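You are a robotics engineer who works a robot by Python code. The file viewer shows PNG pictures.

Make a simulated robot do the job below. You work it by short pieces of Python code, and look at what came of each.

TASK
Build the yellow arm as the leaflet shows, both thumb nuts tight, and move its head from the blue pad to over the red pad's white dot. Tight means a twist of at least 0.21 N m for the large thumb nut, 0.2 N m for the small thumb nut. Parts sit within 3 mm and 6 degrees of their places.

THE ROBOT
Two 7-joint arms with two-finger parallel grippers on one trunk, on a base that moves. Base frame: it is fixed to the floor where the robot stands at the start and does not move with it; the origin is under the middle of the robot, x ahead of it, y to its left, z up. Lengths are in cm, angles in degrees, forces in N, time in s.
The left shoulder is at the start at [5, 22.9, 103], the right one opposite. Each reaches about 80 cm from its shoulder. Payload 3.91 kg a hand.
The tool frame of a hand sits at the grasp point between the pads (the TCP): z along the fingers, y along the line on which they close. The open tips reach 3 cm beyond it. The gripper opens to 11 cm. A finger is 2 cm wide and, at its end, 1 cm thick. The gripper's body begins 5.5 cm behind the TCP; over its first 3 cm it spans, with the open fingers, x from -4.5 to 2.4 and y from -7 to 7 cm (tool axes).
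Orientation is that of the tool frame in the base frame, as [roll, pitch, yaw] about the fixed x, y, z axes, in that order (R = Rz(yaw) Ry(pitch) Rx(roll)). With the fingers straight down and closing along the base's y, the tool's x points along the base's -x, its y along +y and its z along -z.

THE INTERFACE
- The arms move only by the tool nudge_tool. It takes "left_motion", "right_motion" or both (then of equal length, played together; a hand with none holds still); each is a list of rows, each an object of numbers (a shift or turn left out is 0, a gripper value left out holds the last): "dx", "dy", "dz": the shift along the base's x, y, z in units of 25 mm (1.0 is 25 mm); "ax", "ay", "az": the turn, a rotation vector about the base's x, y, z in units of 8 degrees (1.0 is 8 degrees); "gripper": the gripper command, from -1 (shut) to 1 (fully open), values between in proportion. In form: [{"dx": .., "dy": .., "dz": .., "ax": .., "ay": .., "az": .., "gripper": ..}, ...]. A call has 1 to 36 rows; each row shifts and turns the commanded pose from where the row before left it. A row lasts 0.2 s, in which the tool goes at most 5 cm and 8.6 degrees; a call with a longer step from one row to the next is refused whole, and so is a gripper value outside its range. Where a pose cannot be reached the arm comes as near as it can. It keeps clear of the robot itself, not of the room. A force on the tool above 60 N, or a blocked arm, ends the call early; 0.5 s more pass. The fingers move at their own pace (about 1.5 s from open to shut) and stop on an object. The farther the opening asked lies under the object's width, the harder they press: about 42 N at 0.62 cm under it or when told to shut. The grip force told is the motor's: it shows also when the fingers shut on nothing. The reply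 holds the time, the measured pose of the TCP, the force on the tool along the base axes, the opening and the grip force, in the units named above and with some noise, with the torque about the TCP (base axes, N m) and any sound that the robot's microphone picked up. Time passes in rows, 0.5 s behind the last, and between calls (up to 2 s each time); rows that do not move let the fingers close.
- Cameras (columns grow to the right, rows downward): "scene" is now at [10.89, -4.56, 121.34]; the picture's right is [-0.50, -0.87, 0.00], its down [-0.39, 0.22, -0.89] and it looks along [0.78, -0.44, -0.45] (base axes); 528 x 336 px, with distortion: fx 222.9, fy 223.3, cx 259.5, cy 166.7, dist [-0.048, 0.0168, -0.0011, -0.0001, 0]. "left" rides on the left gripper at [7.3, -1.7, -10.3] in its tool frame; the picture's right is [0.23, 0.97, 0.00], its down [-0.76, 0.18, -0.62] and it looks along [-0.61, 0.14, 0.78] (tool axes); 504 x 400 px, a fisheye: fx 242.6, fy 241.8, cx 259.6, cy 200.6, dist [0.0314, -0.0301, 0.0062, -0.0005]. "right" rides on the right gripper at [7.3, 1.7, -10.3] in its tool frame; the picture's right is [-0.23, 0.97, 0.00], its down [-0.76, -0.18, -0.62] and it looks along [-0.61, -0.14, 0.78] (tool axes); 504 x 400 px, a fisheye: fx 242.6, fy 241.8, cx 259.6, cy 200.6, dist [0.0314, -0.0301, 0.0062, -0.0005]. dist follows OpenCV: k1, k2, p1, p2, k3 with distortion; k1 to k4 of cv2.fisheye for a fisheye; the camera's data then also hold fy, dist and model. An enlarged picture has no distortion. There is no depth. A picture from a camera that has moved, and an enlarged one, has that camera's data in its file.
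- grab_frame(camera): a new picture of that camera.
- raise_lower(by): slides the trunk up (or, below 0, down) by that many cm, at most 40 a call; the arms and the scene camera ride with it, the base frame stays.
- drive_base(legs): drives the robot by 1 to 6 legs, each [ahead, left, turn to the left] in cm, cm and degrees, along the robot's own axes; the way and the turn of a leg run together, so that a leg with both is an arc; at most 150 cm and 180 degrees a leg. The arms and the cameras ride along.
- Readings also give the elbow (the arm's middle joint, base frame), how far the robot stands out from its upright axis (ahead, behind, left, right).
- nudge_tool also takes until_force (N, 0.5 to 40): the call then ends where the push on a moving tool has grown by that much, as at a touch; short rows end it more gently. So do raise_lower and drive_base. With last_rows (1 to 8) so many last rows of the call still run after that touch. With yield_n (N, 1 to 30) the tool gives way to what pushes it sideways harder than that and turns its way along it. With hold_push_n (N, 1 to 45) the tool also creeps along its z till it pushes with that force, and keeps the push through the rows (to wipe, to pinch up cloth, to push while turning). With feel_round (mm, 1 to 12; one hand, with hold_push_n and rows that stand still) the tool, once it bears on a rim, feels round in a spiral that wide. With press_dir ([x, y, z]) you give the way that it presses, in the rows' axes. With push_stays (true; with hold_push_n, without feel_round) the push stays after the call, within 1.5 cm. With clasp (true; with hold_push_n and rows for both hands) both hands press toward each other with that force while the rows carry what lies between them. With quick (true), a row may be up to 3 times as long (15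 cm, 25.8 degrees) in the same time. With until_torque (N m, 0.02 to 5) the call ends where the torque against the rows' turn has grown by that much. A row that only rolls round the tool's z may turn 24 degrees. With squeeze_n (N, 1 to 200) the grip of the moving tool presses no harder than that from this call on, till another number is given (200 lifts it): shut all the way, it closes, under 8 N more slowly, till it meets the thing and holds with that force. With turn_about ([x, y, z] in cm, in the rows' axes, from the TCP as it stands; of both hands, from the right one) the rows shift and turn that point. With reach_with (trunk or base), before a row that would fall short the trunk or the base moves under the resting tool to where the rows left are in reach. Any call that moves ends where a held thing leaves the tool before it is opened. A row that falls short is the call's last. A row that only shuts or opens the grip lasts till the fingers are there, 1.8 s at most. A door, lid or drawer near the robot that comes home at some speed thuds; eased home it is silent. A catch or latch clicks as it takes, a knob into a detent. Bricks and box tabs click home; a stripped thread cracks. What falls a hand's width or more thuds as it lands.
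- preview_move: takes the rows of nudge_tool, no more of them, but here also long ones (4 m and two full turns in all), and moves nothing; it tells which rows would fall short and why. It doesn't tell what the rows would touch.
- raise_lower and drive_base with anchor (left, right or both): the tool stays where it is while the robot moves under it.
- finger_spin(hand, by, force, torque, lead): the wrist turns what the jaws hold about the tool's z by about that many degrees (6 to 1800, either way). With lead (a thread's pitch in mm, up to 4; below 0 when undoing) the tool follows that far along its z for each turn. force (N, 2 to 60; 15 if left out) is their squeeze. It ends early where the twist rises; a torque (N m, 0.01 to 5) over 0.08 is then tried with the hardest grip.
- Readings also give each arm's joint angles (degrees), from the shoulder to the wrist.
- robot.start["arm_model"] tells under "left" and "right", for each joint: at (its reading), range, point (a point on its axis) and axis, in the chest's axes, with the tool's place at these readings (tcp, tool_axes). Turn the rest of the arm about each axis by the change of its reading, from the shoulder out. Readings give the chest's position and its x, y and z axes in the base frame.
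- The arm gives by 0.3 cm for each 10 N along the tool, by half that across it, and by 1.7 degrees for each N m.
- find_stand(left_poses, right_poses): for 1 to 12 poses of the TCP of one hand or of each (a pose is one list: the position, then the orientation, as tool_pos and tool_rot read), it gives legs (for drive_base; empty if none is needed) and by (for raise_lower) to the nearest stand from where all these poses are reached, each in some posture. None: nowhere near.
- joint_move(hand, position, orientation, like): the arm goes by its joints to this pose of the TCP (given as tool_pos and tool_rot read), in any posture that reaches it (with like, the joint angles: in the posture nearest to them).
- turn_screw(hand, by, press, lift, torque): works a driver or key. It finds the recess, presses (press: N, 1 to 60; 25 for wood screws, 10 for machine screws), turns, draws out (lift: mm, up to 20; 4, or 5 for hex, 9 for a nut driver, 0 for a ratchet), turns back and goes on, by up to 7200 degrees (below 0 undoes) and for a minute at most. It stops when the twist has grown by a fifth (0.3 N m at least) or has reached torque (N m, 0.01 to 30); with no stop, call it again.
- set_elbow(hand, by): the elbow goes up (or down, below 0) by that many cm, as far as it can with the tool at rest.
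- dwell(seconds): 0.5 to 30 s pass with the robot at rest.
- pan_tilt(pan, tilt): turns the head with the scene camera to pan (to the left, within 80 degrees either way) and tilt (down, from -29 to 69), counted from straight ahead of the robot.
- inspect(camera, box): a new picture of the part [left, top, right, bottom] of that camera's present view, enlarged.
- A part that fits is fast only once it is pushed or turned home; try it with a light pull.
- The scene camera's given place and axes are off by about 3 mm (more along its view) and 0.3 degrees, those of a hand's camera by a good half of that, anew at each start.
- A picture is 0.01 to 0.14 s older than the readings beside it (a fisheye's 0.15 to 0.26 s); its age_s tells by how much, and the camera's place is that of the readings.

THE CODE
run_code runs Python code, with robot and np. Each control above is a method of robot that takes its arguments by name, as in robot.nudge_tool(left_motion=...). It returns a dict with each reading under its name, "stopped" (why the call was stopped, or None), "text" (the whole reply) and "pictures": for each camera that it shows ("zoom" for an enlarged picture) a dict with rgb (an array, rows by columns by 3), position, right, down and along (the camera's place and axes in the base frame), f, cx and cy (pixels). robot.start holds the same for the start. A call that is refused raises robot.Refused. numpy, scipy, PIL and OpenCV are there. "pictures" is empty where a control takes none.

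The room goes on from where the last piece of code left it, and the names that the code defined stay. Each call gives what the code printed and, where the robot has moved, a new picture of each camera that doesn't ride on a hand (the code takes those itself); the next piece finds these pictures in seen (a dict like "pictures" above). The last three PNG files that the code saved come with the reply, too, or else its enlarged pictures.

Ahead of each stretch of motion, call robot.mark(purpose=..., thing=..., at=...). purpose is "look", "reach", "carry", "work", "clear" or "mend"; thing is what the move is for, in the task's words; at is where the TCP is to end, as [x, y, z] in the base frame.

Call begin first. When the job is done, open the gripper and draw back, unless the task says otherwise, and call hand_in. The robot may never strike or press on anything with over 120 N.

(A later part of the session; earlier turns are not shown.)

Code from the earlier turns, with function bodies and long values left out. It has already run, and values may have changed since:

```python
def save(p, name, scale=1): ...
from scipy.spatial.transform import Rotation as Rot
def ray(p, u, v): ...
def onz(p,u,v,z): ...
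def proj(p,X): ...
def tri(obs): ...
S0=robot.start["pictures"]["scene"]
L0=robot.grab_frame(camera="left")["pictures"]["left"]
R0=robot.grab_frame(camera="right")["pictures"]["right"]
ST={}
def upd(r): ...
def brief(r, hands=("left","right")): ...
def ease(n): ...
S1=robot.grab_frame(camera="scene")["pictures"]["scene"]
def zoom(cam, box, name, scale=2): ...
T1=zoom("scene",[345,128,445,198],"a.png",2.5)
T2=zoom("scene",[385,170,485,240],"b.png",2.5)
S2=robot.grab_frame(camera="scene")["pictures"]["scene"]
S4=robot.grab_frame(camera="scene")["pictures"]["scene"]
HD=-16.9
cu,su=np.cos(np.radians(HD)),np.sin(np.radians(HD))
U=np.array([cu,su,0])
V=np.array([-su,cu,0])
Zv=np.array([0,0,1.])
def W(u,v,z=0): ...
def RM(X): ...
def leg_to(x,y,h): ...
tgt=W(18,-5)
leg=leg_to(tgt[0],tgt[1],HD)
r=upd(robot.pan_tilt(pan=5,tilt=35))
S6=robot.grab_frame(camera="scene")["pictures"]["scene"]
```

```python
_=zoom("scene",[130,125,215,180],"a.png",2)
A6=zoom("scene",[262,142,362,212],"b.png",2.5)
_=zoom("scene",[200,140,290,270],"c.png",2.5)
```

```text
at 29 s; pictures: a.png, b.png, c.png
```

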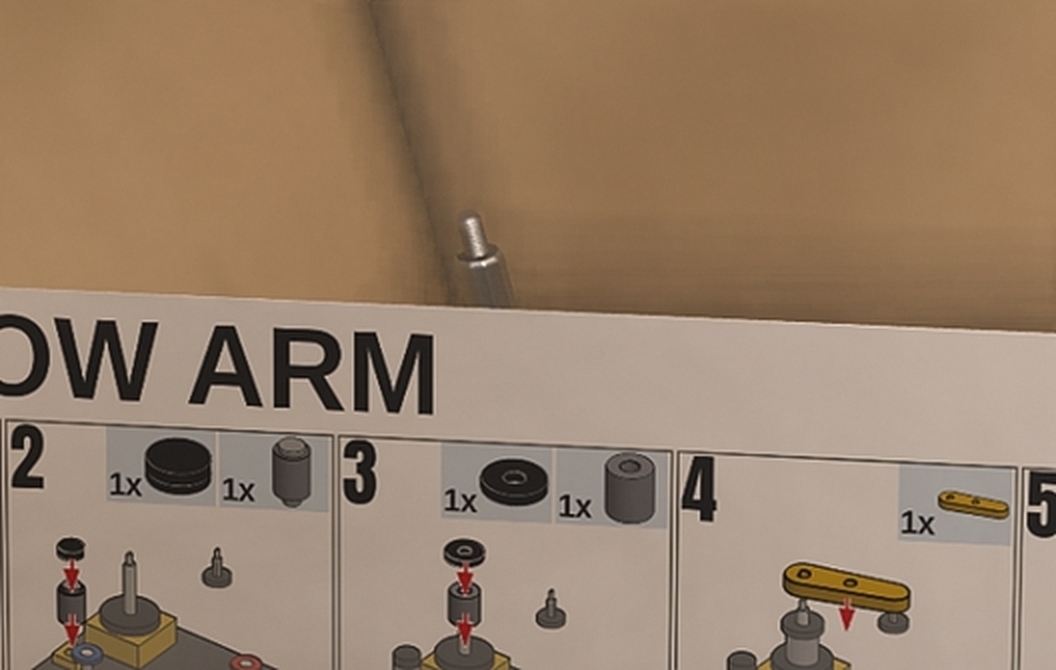

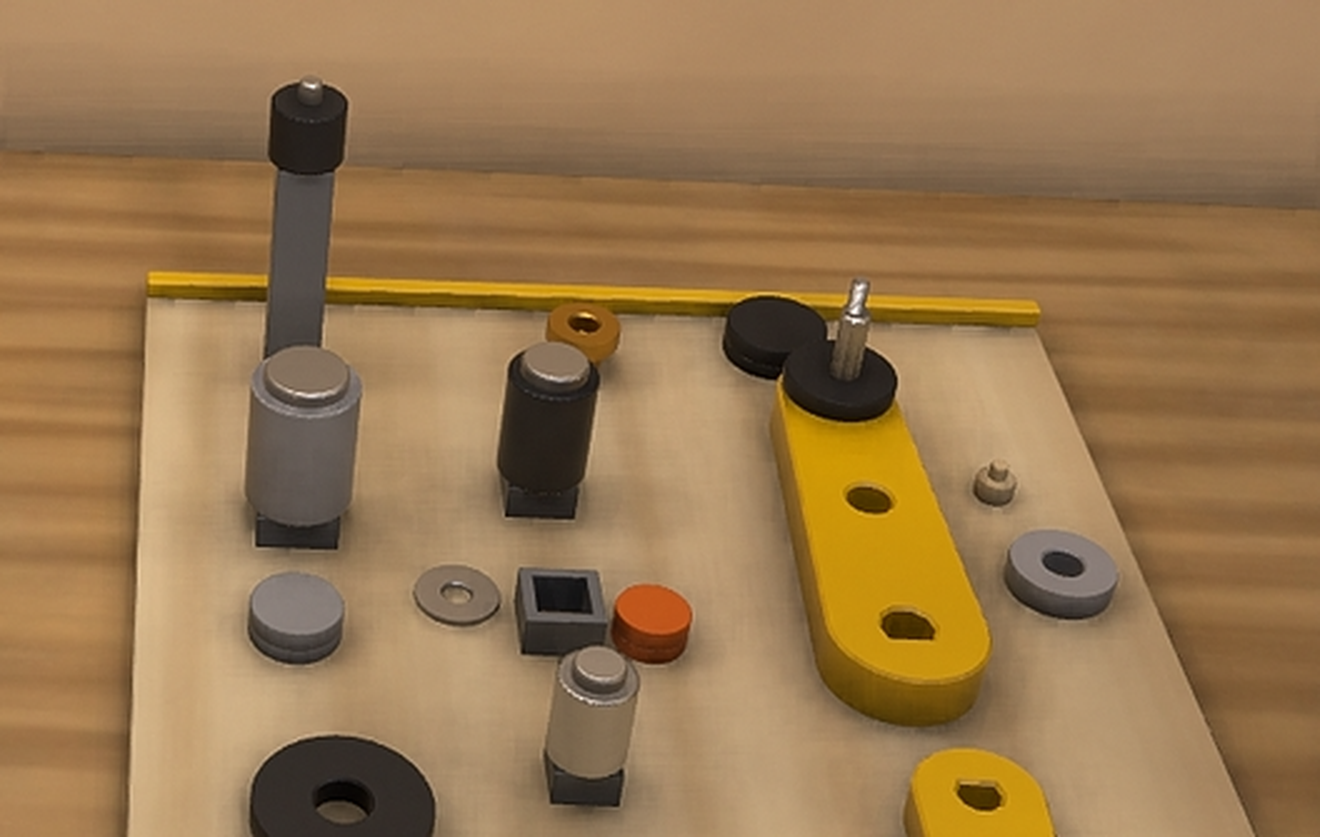

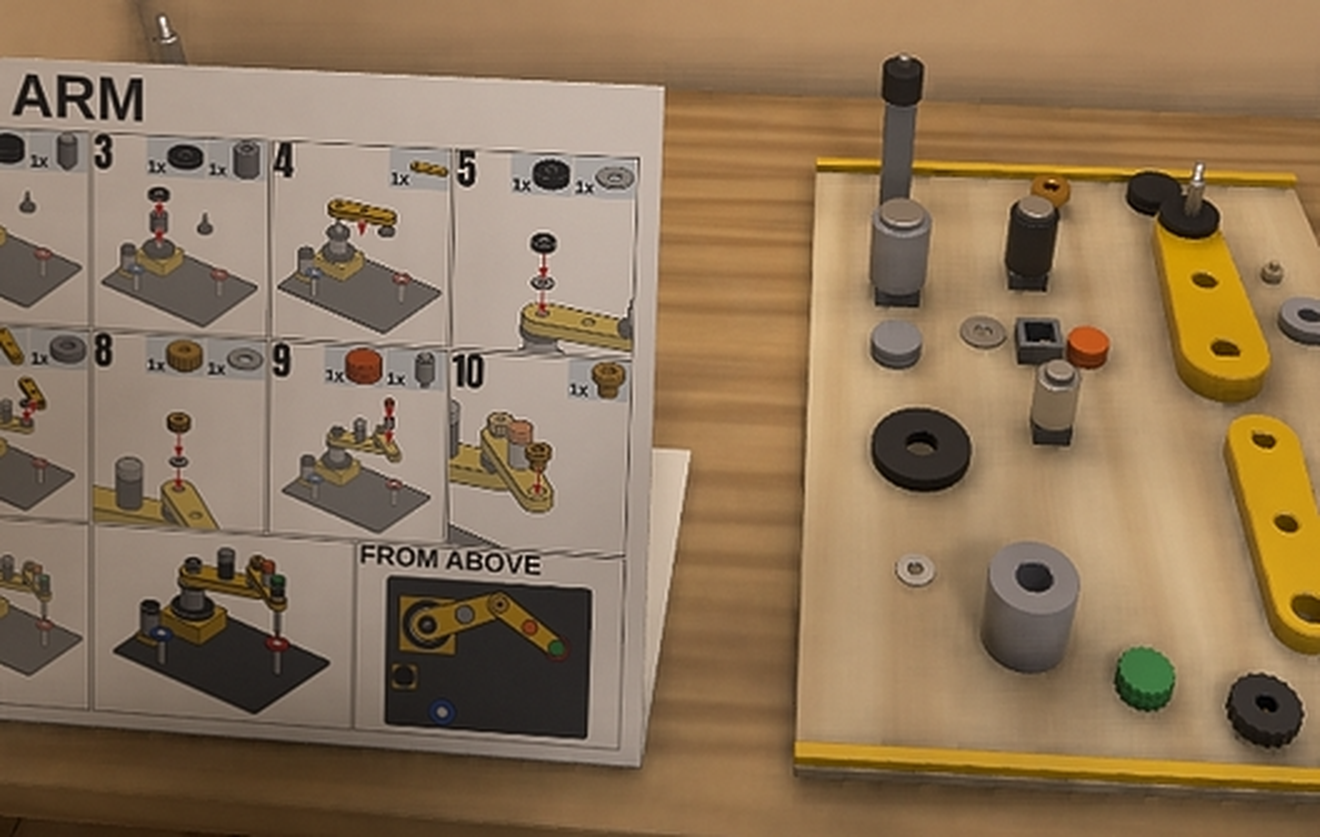

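```python
def T(obs):
    X,e=tri(obs); return RM(X),e
print("quill tip", T([(A6,310/2.5,82/2.5),(T1,337/2.5,75/2.5)]))
print("grey motor top", T([(A6,307/2.5,371/2.5),(T1,322/2.5,323/2.5)]))
print("elbow pin top", T([(A6,860/2.5,283/2.5),(T1,940/2.5,320/2.5)]))
print("tray far left", T([(A6,149/2.5,273/2.5),(T1,109/2.5,311/2.5)]))
print("tray far right", T([(A6,1036/2.5,303/2.5),(T1,1125/2.5,428/2.5)]))
print("large washer", T([(A6,456/2.5,593/2.5),(T1,467/2.5,560/2.5)]))
print("leaflet top", T([(S6,202/2,294/2),(S1,434/2,204/2),(S0,65/2,228/2)]), T([(S6,491/2,307/2),(S1,687/2,222/2),(S0,389/2,212/2)]))
print("leaflet bottom", T([(S6,208/2,495/2),(S1,403/2,376/2),(S0,77/2,455/2)]), T([(S6,485/2,517/2),(S1,657/2,426/2)]))
print("shelf corner", T([(S6,173/2,510/2),(S1,373/2,382/2),(S0,22/2,483/2)]), T([(S6,944/2,571/2),(S0,786/2,379/2)]))
print("hutch", T([(S6,980/2,39/2),(S0,650/2,30/2)]))
for z in (95,100,105): print("post tip",z, RM(onz(S6,335/2,286/2,z)))
print("robot wheels", onz(R0,680/2,62/2,3), onz(R0,850/2,62/2,3), onz(L0,690/2,38/2,3))
for u in (85,95,105):
  for h in ("left",):
    print(u, robot.find_stand(left_poses=[list(W(u,25,98))+[180,0,HD+180]])["text"])
```

```text
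quill tip (array([106.9 ,  -8.34,  94.55]), [0.04, 0.04])
grey motor top (array([98.56, -8.48, 88.68]), [0.07, 0.07])
elbow pin top (array([104.21, -26.93,  89.19]), [0.09, 0.09])
tray far left (array([111.79,  -2.99,  83.13]), [0.08, 0.08])
tray far right (array([111.89, -35.76,  83.41]), [0.03, 0.03])
large washer (array([ 94.91, -13.6 ,  82.74]), [0.07, 0.07])
leaflet top (array([ 80.88,  44.76, 108.09]), [0.07, 0.15, 0.18]) (array([ 80.72,   2.87, 108.  ]), [0.08, 0.24, 0.2])
leaflet bottom (array([65.43, 44.42, 82.5 ]), [0.06, 0.33, 0.29]) (array([65.73,  2.79, 82.29]), [0.08, 0.08])
shelf corner (array([63.29, 49.28, 81.23]), [0.08, 0.15, 0.21]) (array([ 62.01, -58.07,  82.01]), [0.04, 0.04])
hutch (array([ 78.99, -38.46, 135.51]), [4.5, 4.5])
post tip 95 [107.27  39.28  95.  ]
post tip 100 [ 98.59  34.33 100.  ]
post tip 105 [ 89.91  29.39 105.  ]
robot wheels [21.82 -3.24  3.  ] [22.01 42.67  3.  ] [15.01 28.48  3.  ]
85 legs: [[7.5, 7.5, 0.0], [0.0, 0.0, -15.0]]
by: 0.0
95 legs: [[15.0, -7.5, 0.0], [0.0, 0.0, -30.0]]
by: 0.0
105 legs: [[7.5, 22.5, 0.0], [0.0, 0.0, -60.0]]
by: 0.0
at 29 s; pictures: scene
```

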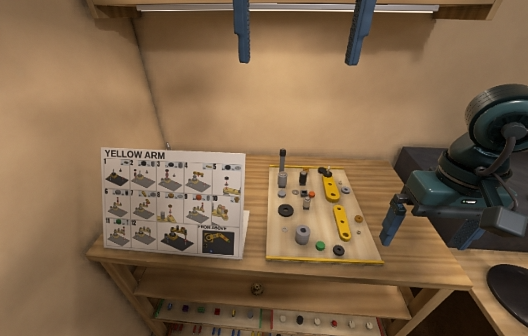

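```python
print(tri([(R0,850/2,62/2),(L0,690/2,38/2)]))
L1=robot.grab_frame(camera="left")["pictures"]["left"]; save(L1,"left.png",2)
R1=robot.grab_frame(camera="right")["pictures"]["right"]; save(R1,"right.png",2)
print(ST["stands out"], ST["trunk travel left (down, up)"], ST["chest position"])
```

```text
(array([21.02, 18.3 , 36.98]), [0.17, 0.17])
[44.0, 29.5, 29.5, 55.7] [-44.9, 5.4] [15.69, -10.57, 122.59]
at 29 s; pictures: left.png, right.png
```

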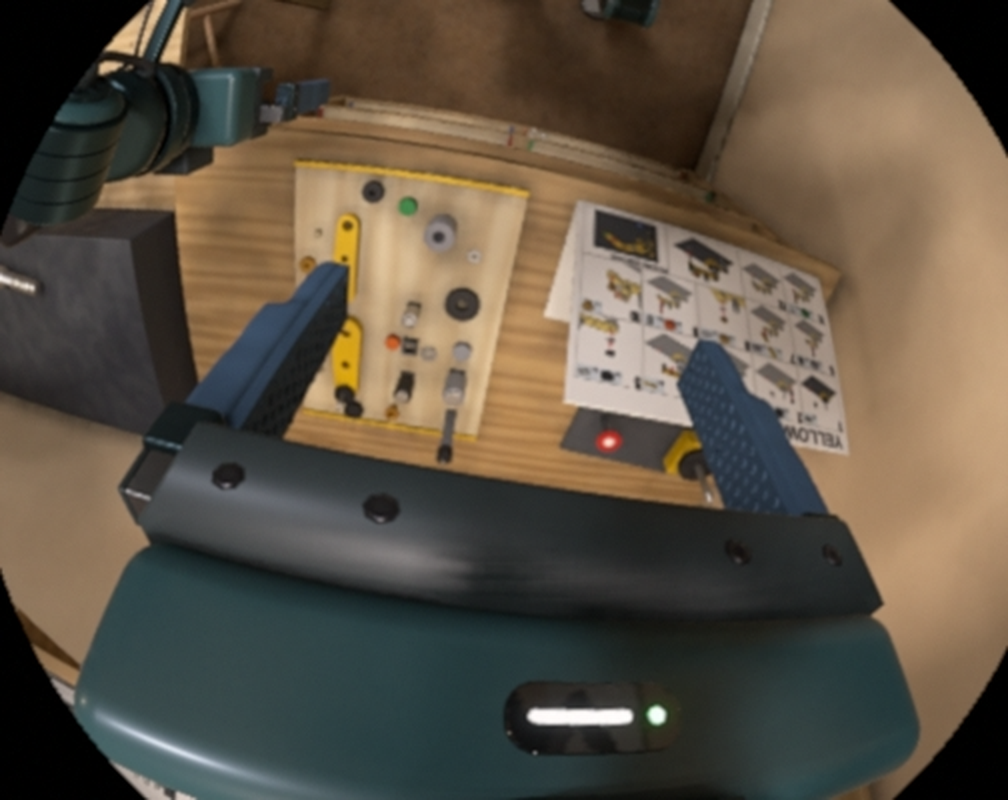

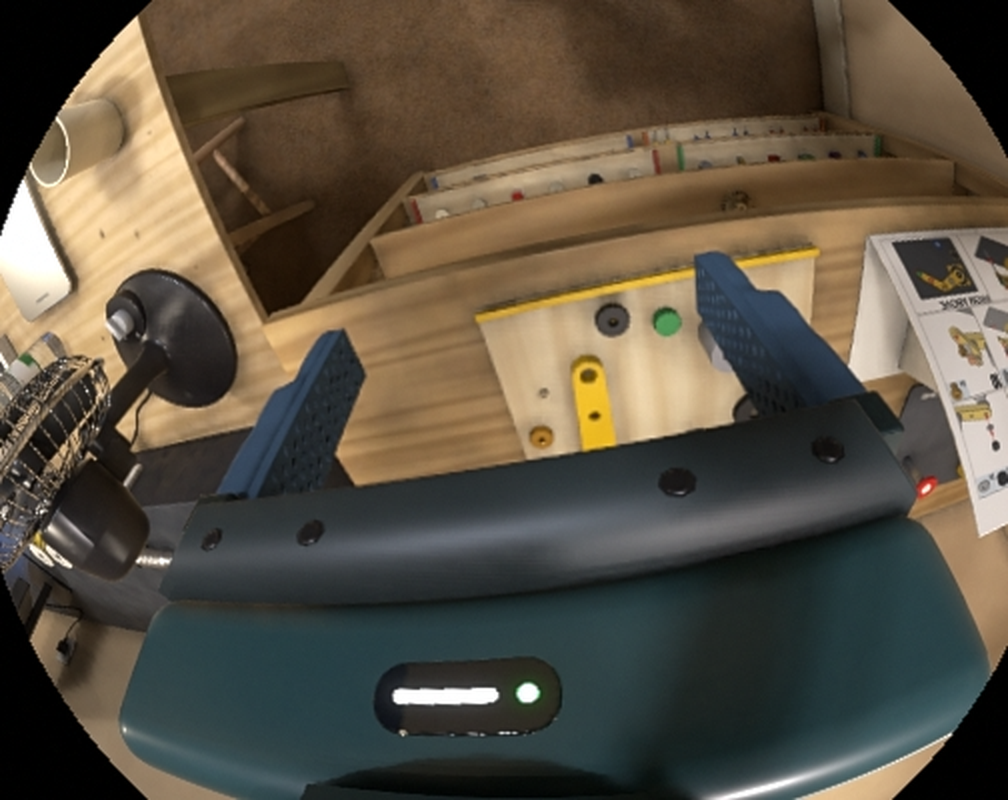

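```python
LZ1=zoom("left",[270,185,380,265],"a.png",2.5)
RZ1=zoom("right",[410,105,504,275],"b.png",2)
print({k:v for k,v in LZ1.items() if k!='rgb'})
```

```text
{'position': array([ 45.59, -22.87, 148.6 ]), 'right': array([0.08, 1.  , 0.  ]), 'down': array([ 0.78, -0.06,  0.62]), 'along': array([ 0.62, -0.05, -0.78]), 'f': 991.1, 'cx': -42.8, 'cy': 139.8, 'age_s': 0.242}
at 29 s; pictures: a.png, b.png
```

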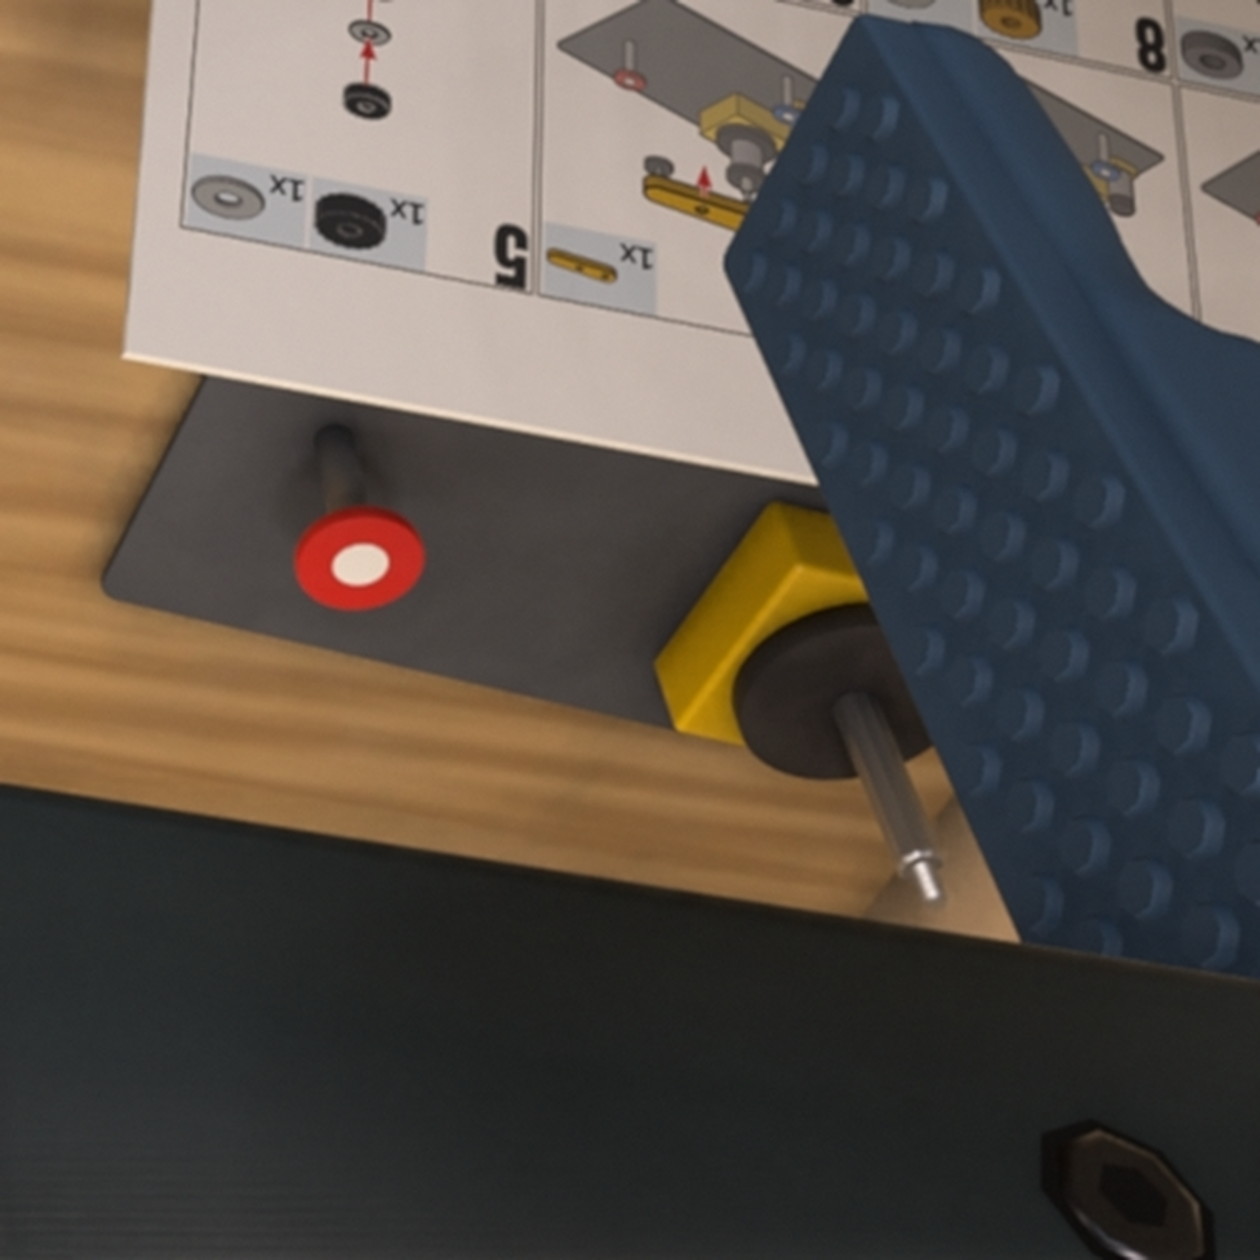

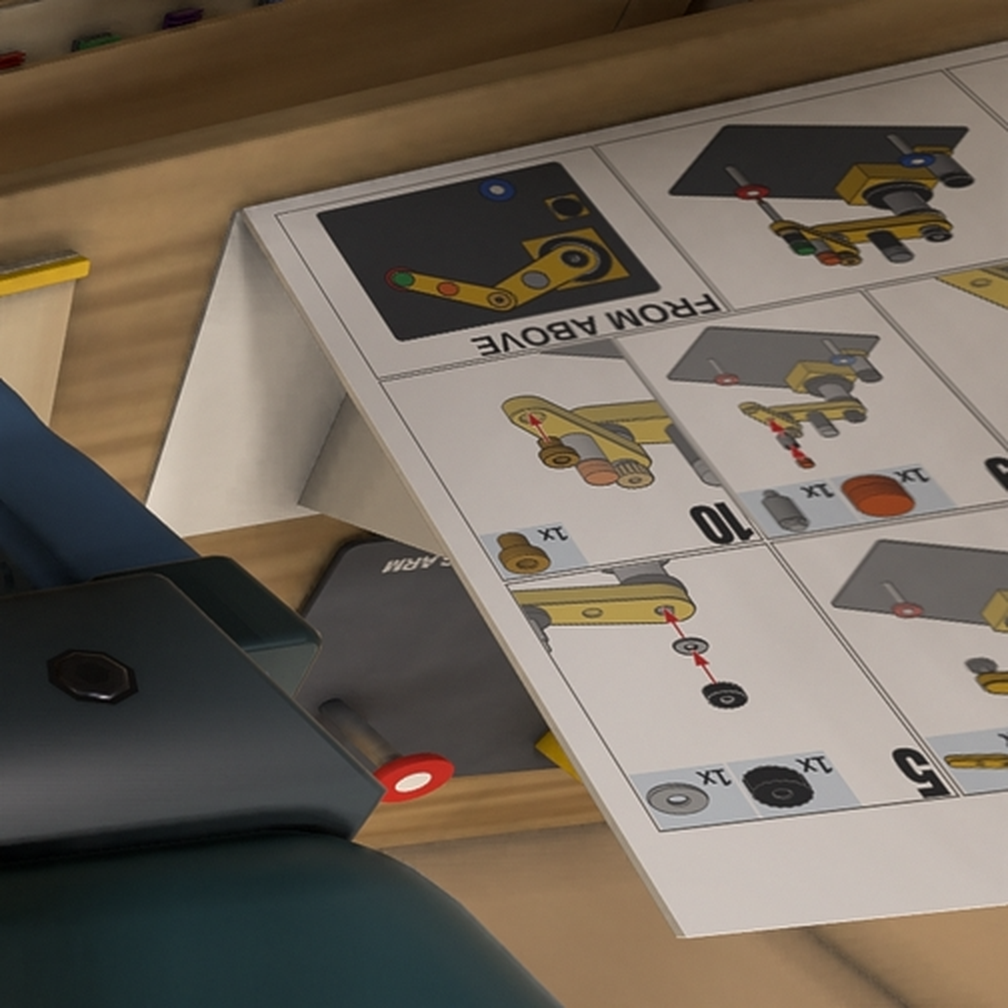

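```python
print("red", T([(LZ1,360/2.5,564/2.5),(RZ1,413/2,780/2)]))
print("post tip", T([(LZ1,931/2.5,897/2.5),(S6,335/2,286.5/2)]))
print("plate far right", RM(onz(LZ1,100/2.5,595/2.5,82.5)), "far edge", RM(onz(LZ1,670/2.5,725/2.5,82.5)))
print("plate near right", RM(onz(RZ1,345/2,538/2,82.5)))
print("easel foot", RM(onz(RZ1,145/2,510/2,82.2)), RM(onz(RZ1,298/2,505/2,82.2)),RM(onz(RZ1,243/2,210/2,82.2)))
print("card top right", T([(LZ1,124/2.5,355/2.5),(RZ1,680/2,936/2),(S6,491/2,307/2)]))
# hutch
H1=zoom("scene",[70,0,200,70],"a.png",2)
H2=zoom("scene",[400,0,528,70],"b.png",2)
print("hutch front lower", T([(S6,988/2,39/2),(S2,175/2,57/2),(S0,712/2,10/2)]))
print("hutch back lower", T([(S6,866/2,39/2),(S2,112/2,68/2),(S0,650/2,30/2)]))
```

```text
red (array([102.2 ,  18.87,  88.71]), [0.11, 0.11])
post tip (array([107.03,  39.34,  95.13]), [0.2, 0.2])
plate far right [111.3  12.8  82.5] far edge [113.25  36.24  82.5 ]
plate near right [86.42 14.18 82.5 ]
easel foot [81.83  2.74 82.2 ] [83.51 11.03 82.2 ] [65.28  3.03 82.2 ]
card top right (array([ 80.51,   2.96, 108.23]), [0.2, 0.11, 0.23])
hutch front lower (array([ 98.82, -57.63, 138.47]), [0.36, 0.23, 0.31])
hutch back lower (array([124.21, -58.34, 138.63]), [0.64, 0.69, 0.27])
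at 29 s; pictures: a.png, b.png
```

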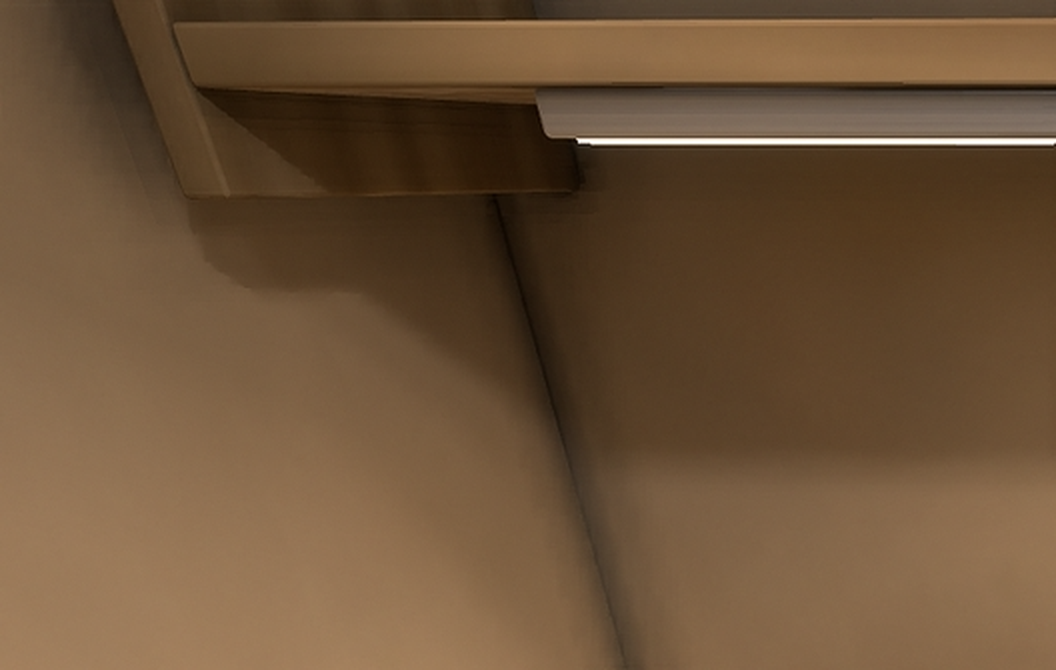

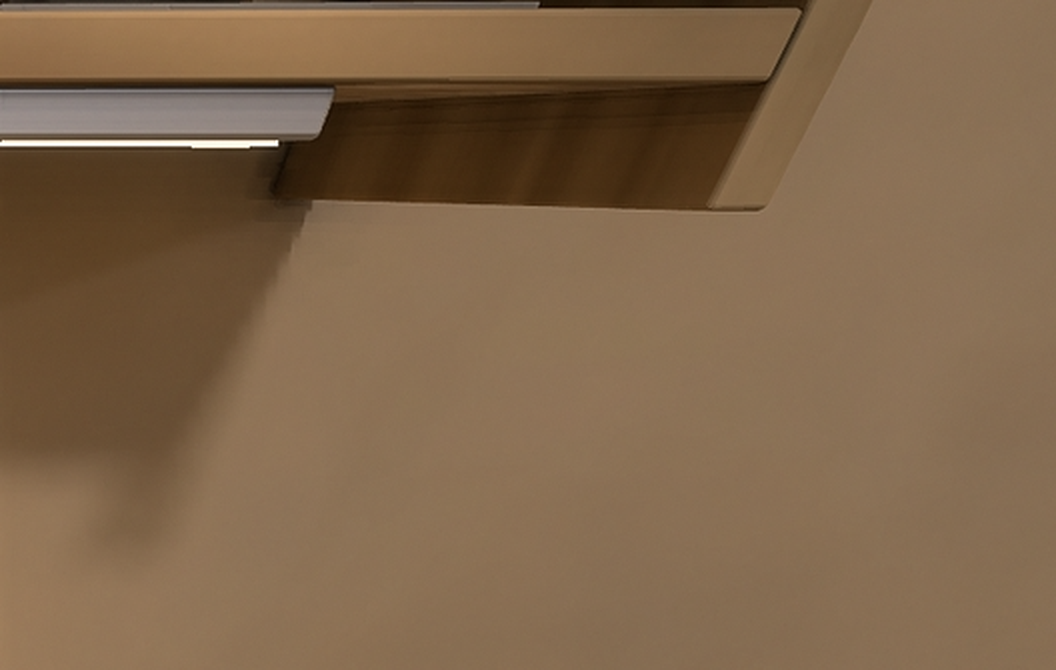

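```python
r=upd(robot.pan_tilt(pan=0,tilt=69))
S7=robot.grab_frame(camera="scene")["pictures"]["scene"]
save(S7,"scene.png",2)
LZ=zoom("left",[260,0,360,50],"a.png",2)
print({k:v for k,v in S7.items() if k!='rgb'})
```

```text
{'position': array([ 23.84, -13.08, 135.29]), 'right': array([-0.3 , -0.95,  0.  ]), 'down': array([-0.89,  0.28, -0.36]), 'along': array([ 0.35, -0.11, -0.93]), 'f': 222.9, 'cx': 259.5, 'cy': 166.7, 'fy': 223.3, 'dist': array([-0.05,  0.02, -0.  , -0.  ,  0.  ]), 'model': 'radial', 'age_s': 0.039}
at 31 s; pictures: scene, scene.png, a.png
```

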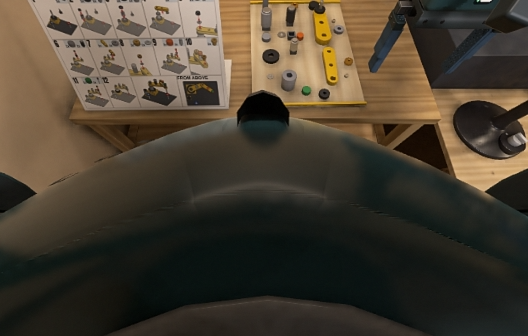

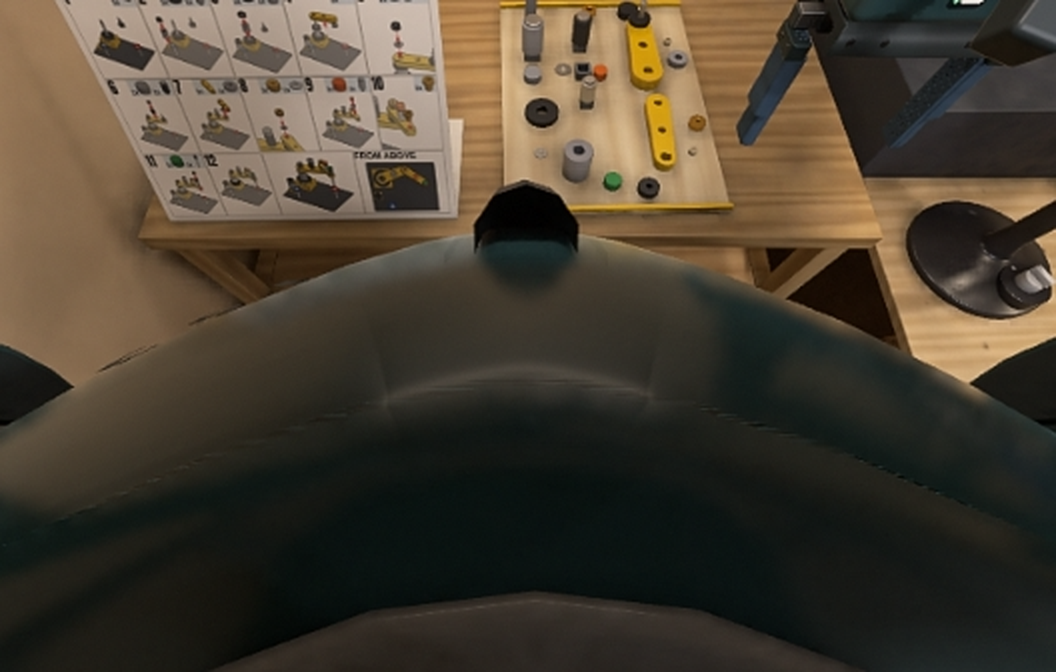

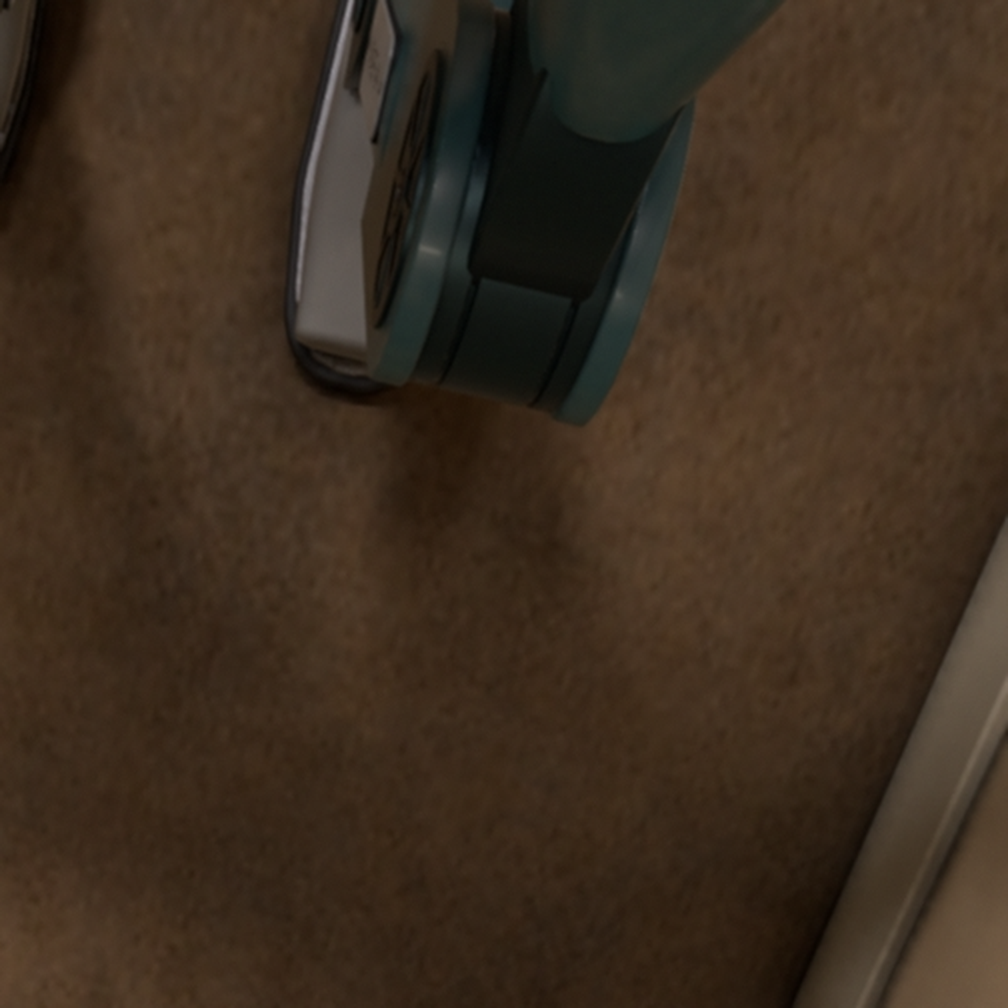

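```python
def RB(X):
    x0,y0,h0=ST["robot x, y, heading"]; a=np.radians(h0); d=np.array(X)-[x0,y0,0]
    return np.array([d[0]*np.cos(a)+d[1]*np.sin(a), -d[0]*np.sin(a)+d[1]*np.cos(a), d[2]])
print("toe", RB(onz(LZ,345/2,402/2,1)))
for z in (40,45,50,55): print("knee",z, RB(onz(LZ,400/2,386/2,z)), RB(onz(LZ,580/2,425/2,z)))
print("knee at start", onz(R0,660/2,62/2,37), onz(R0,715/2,62/2,37),onz(L0,650/2,25/2,37),onz(L0,715/2,38/2,37))
print("2nd shelf front", T([(S6,270/2,588/2),(S1,417/2,497/2),(S0,153/2,597/2)]), T([(S6,822/2,637/2),(S0,723/2,494/2)]))
AM=robot.start["arm_model"]
def fk(hand,q):
    m=AM[hand]; R=np.eye(3); t=np.zeros(3); pts=[]
    for i in range(7):
        p=np.array(m["point"][i]); a=np.array(m["axis"][i]); a=a/np.linalg.norm(a)
        pts.append(R@p+t)
        Ri=Rot.from_rotvec(a*np.radians(q[i]-m["at"][i])).as_matrix()
        t=t+R@(p-Ri@p); R=R@Ri
    return R@np.array(m["tcp"])+t, R@np.array(m["tool_axes"]).T, np.array(pts)
p,Rm,pts=fk("left",ST["left_joint angles"])
Rc=np.array(ST["chest axes"]).T; c=np.array(ST["chest position"])
print(c+Rc@p, ST["left_tool_pos"], c+Rc@pts[3], ST["left_elbow"])
for e in (2,15,30,45,60):
    q=list(AM["left"]["at"]); q[3]=e; _,_,pts=fk("left",q); print(e,np.linalg.norm(pts[5]-pts[1]))
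```

```text
toe [10.91 14.43  1.  ]
knee 40 [15.48 12.18 40.  ] [14.83 20.52 40.  ]
knee 45 [16.25 11.51 45.  ] [15.62 19.47 45.  ]
knee 50 [17.01 10.83 50.  ] [16.42 18.41 50.  ]
knee 55 [17.78 10.16 55.  ] [17.21 17.35 55.  ]
knee at start [ 20.73 -17.05  37.  ] [21.42 -8.06 37.  ] [21.15 11.94 37.  ] [19.22 22.14 37.  ]
2nd shelf front (array([65.04, 44.74, 54.47]), [0.41, 0.06, 0.37]) (array([ 64.29, -54.38,  54.49]), [0.01, 0.01])
[ 52.9  -23.53 138.28] [52.9, -23.42, 138.38] [ 47.42   3.6  145.49] [47.69, 3.8, 145.51]
2 61.058630732845366
15 60.99918423993579
30 59.95693174334572
45 57.88909508969085
60 54.83108878687989
at 31 s; pictures: none, as the robot has not moved
```

```python
r=upd(robot.pan_tilt(pan=-12,tilt=42))
S8=robot.grab_frame(camera="scene")["pictures"]["scene"]
def boxof(p,pts,m=4):
    uv=np.array([proj(p,X) for X in pts]); lo=uv.min(0)-m; hi=uv.max(0)+m
    return [float(lo[0]),float(lo[1]),float(hi[0]),float(hi[1])]
def zoom_at(cam,p,X,w,name,scale=2.5):
    u,v=proj(p,X); H,Wd=p["rgb"].shape[:2]; h=w*H/Wd if cam=="scene" else w
    b=[u-w/2,v-h/2,u+w/2,v+h/2]
    dx=max(0,-b[0])-max(0,b[2]-Wd); dy=max(0,-b[1])-max(0,b[3]-H)
    b=[b[0]+dx,b[1]+dy,b[2]+dx,b[3]+dy]
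    return zoom(cam,[int(round(x)) for x in b],name,scale)
B1=zoom_at("scene",S8,W(102,-20,86),92,"a.png")
B2=zoom_at("scene",S8,W(86,-20,84),104,"b.png")
B3=zoom_at("scene",S8,W(75,-20,84),104,"c.png")
```

```text
at 32 s; pictures: scene, a.png, b.png, c.png
```

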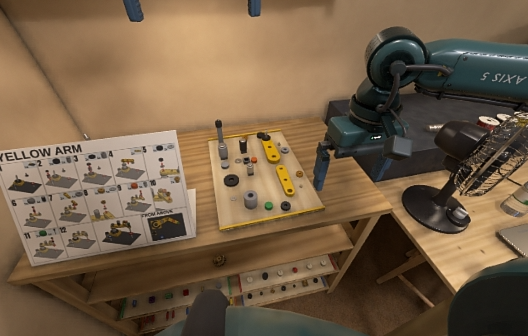

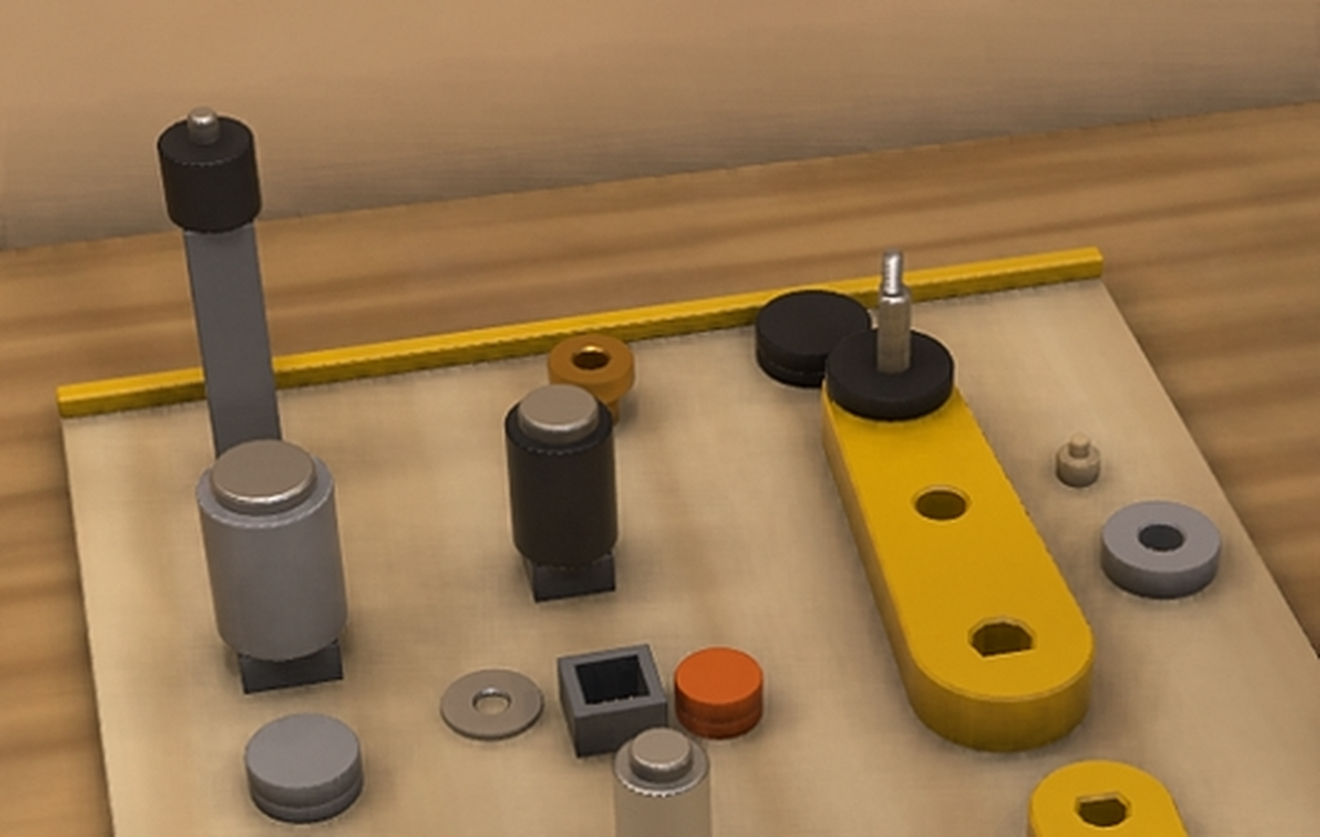

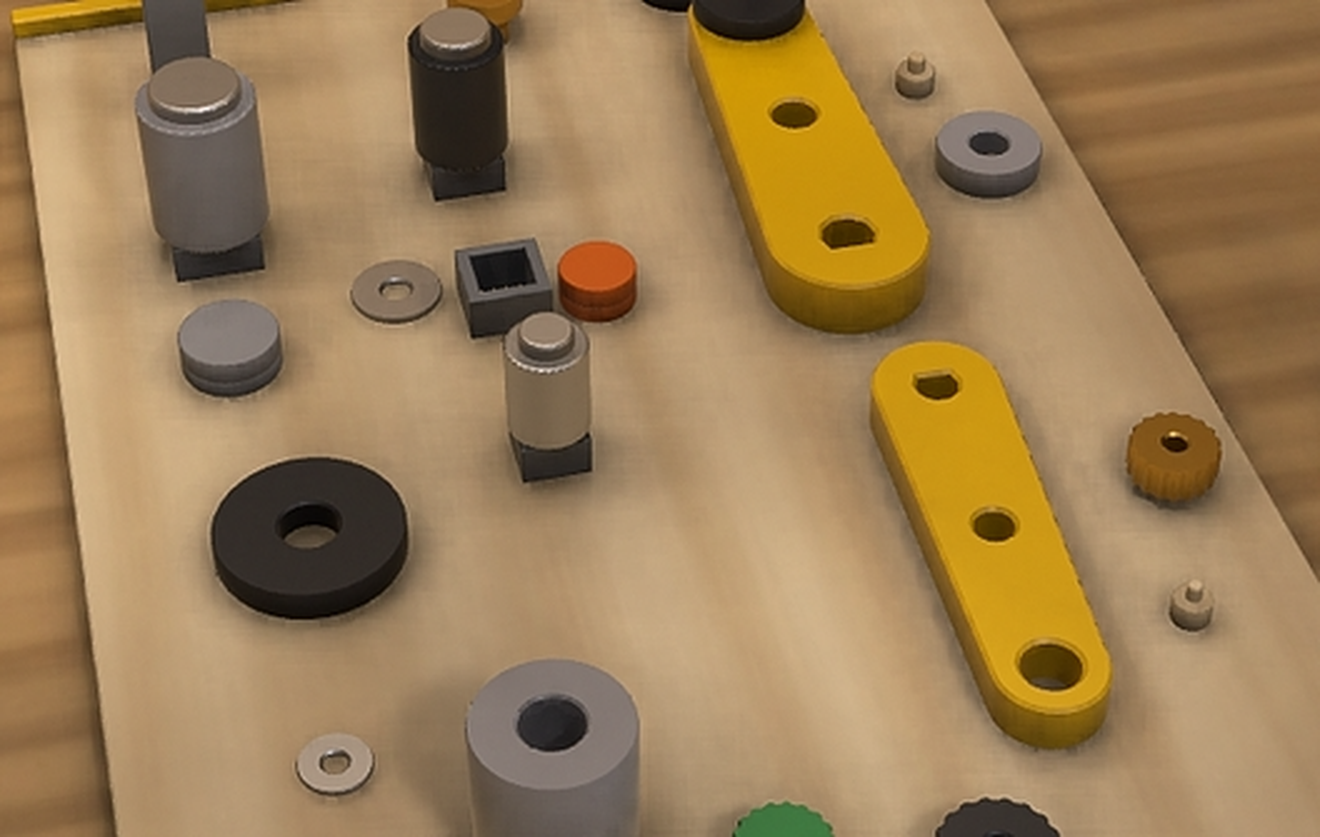

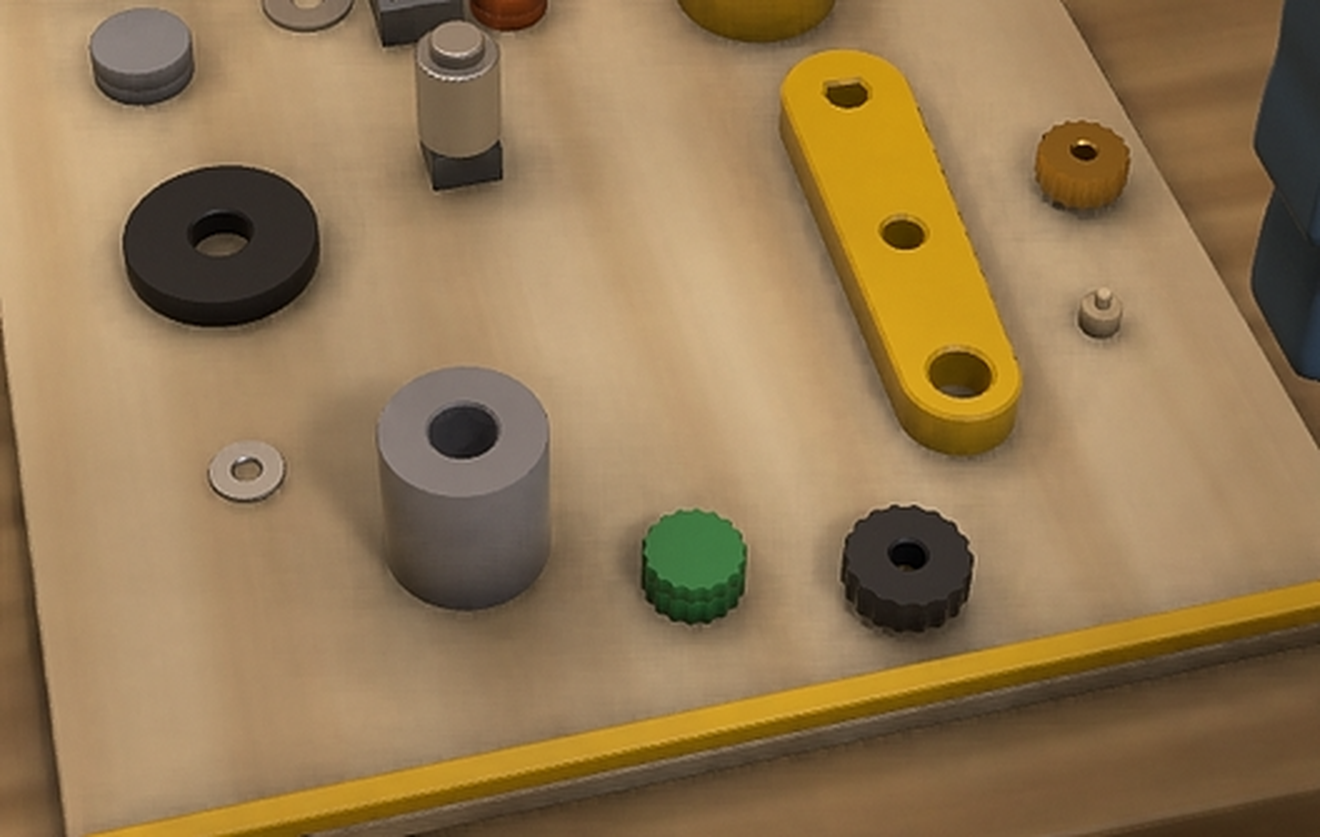

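```python
s=2.5
def o(p,u,v): return (p,u/s,v/s)
def dia(p,wpx,X): return wpx/s/p["f"]*((np.array(X)-p["position"])@p["along"])
obs={
"quill":([o(B1,203,115),o(T1,337,75)],(B1,100)),
"motorL":([o(B1,262,472),o(T1,322,323)],(B1,137)),
"motorM":([o(B1,559,408),o(T1,592,352)],(B1,108)),
"motorS":([o(B2,546,330),o(T1,669,565)],(B2,86)),
"capK":([o(B1,813,328),o(T1,805,405)],(B1,116)),
"capG":([o(B1,303,752),o(T1,298,537)],(B1,115)),
"capO":([o(B1,719,678),o(T1,703,590)],(B1,88)),
"washL":([o(B1,492,702),o(T1,467,560)],(B1,103)),
"washS":([o(B3,246,468),o(T1,365,837)],(B3,78)),
"disc":([o(B2,309,523),o(T1,365,673)],(B2,197)),
"sleeve":([o(B3,464,431),o(T2,172,311)],(B3,172)),
"knob":([o(B3,694,549),o(T2,406,518)],(B3,106)),
"nutL":([o(B3,908,553),o(T2,690,599)],(B3,131)),
"nutS":([o(B3,1083,150),o(T2,949,370)],(B3,95)),
"spacer":([o(B1,1161,537),o(T2,699,110)],(B1,119)),
"l1D":([o(B1,1002,636),o(T2,521,118)],(B1,178)),
"l1M":([o(B1,941,503),o(T2,461,27)],(B1,52)),
"l1pin":([o(B1,893,255),o(T1,940,321)],(B1,22)),
"l1disc":([o(B1,891,366),o(T1,904,427)],(B1,128)),
"l2D":([o(B3,846,93),o(T2,627,251)],(B3,122)),
"l2M":([o(B3,903,232),o(T2,696,366)],(B3,45)),
"l2B":([o(B3,960,371),o(T2,770,485)],(B3,66)),
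}
P={}
for k,(ob,(pp,wpx)) in obs.items():
    X,e=tri(ob); P[k]=RM(X); print(k,RM(X),e,"dia %.2f"%dia(pp,wpx,X))
for z in (84,84.5,85): print("bush",RM(onz(B1,591/s,358/s,z)))
LZ2=zoom("left",[140,135,250,235],"a.png",2.5)
```

```text
quill [106.94  -8.39  94.51] [0.1, 0.1] dia 2.70
motorL [98.37 -8.48 88.73] [0.11, 0.11] dia 3.60
motorM [100.38 -16.7   88.11] [0.1, 0.1] dia 2.95
motorS [ 87.09 -16.94  87.09] [0.1, 0.1] dia 2.38
capK [108.89 -25.63  83.88] [0.26, 0.26] dia 3.55
capG [92.97 -8.44 83.56] [0.11, 0.11] dia 3.01
capO [ 93.52 -19.72  83.52] [0.05, 0.05] dia 2.36
washL [ 94.86 -13.65  82.73] [0.12, 0.12] dia 2.78
washS [76.76 -9.26 82.76] [0.15, 0.15] dia 2.00
disc [84.73 -9.73 83.44] [0.11, 0.11] dia 5.42
sleeve [ 73.21 -14.43  86.89] [0.1, 0.1] dia 4.15
knob [ 70.9  -19.62  83.8 ] [0.12, 0.12] dia 2.60
nutL [ 69.48 -24.66  83.98] [0.11, 0.11] dia 3.20
nutS [ 81.96 -33.8   84.05] [0.11, 0.11] dia 2.68
spacer [ 96.8  -33.12  83.58] [0.1, 0.1] dia 3.37
l1D [ 92.57 -27.24  84.41] [0.11, 0.11] dia 4.78
l1M [ 98.56 -27.12  84.48] [0.1, 0.1] dia 1.47
l1pin [104.34 -27.03  89.09] [0.14, 0.14] dia 0.63
l1disc [104.17 -27.    85.4 ] [0.15, 0.15] dia 3.75
l2D [ 85.63 -27.97  84.13] [0.09, 0.09] dia 3.51
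l2M [ 79.95 -27.86  84.08] [0.1, 0.1] dia 1.23
l2B [ 74.75 -27.75  84.11] [0.1, 0.1] dia 1.71
bush [108.44 -18.93  84.  ]
bush [107.72 -18.82  84.5 ]
bush [106.99 -18.72  85.  ]
at 32 s; pictures: a.png
```

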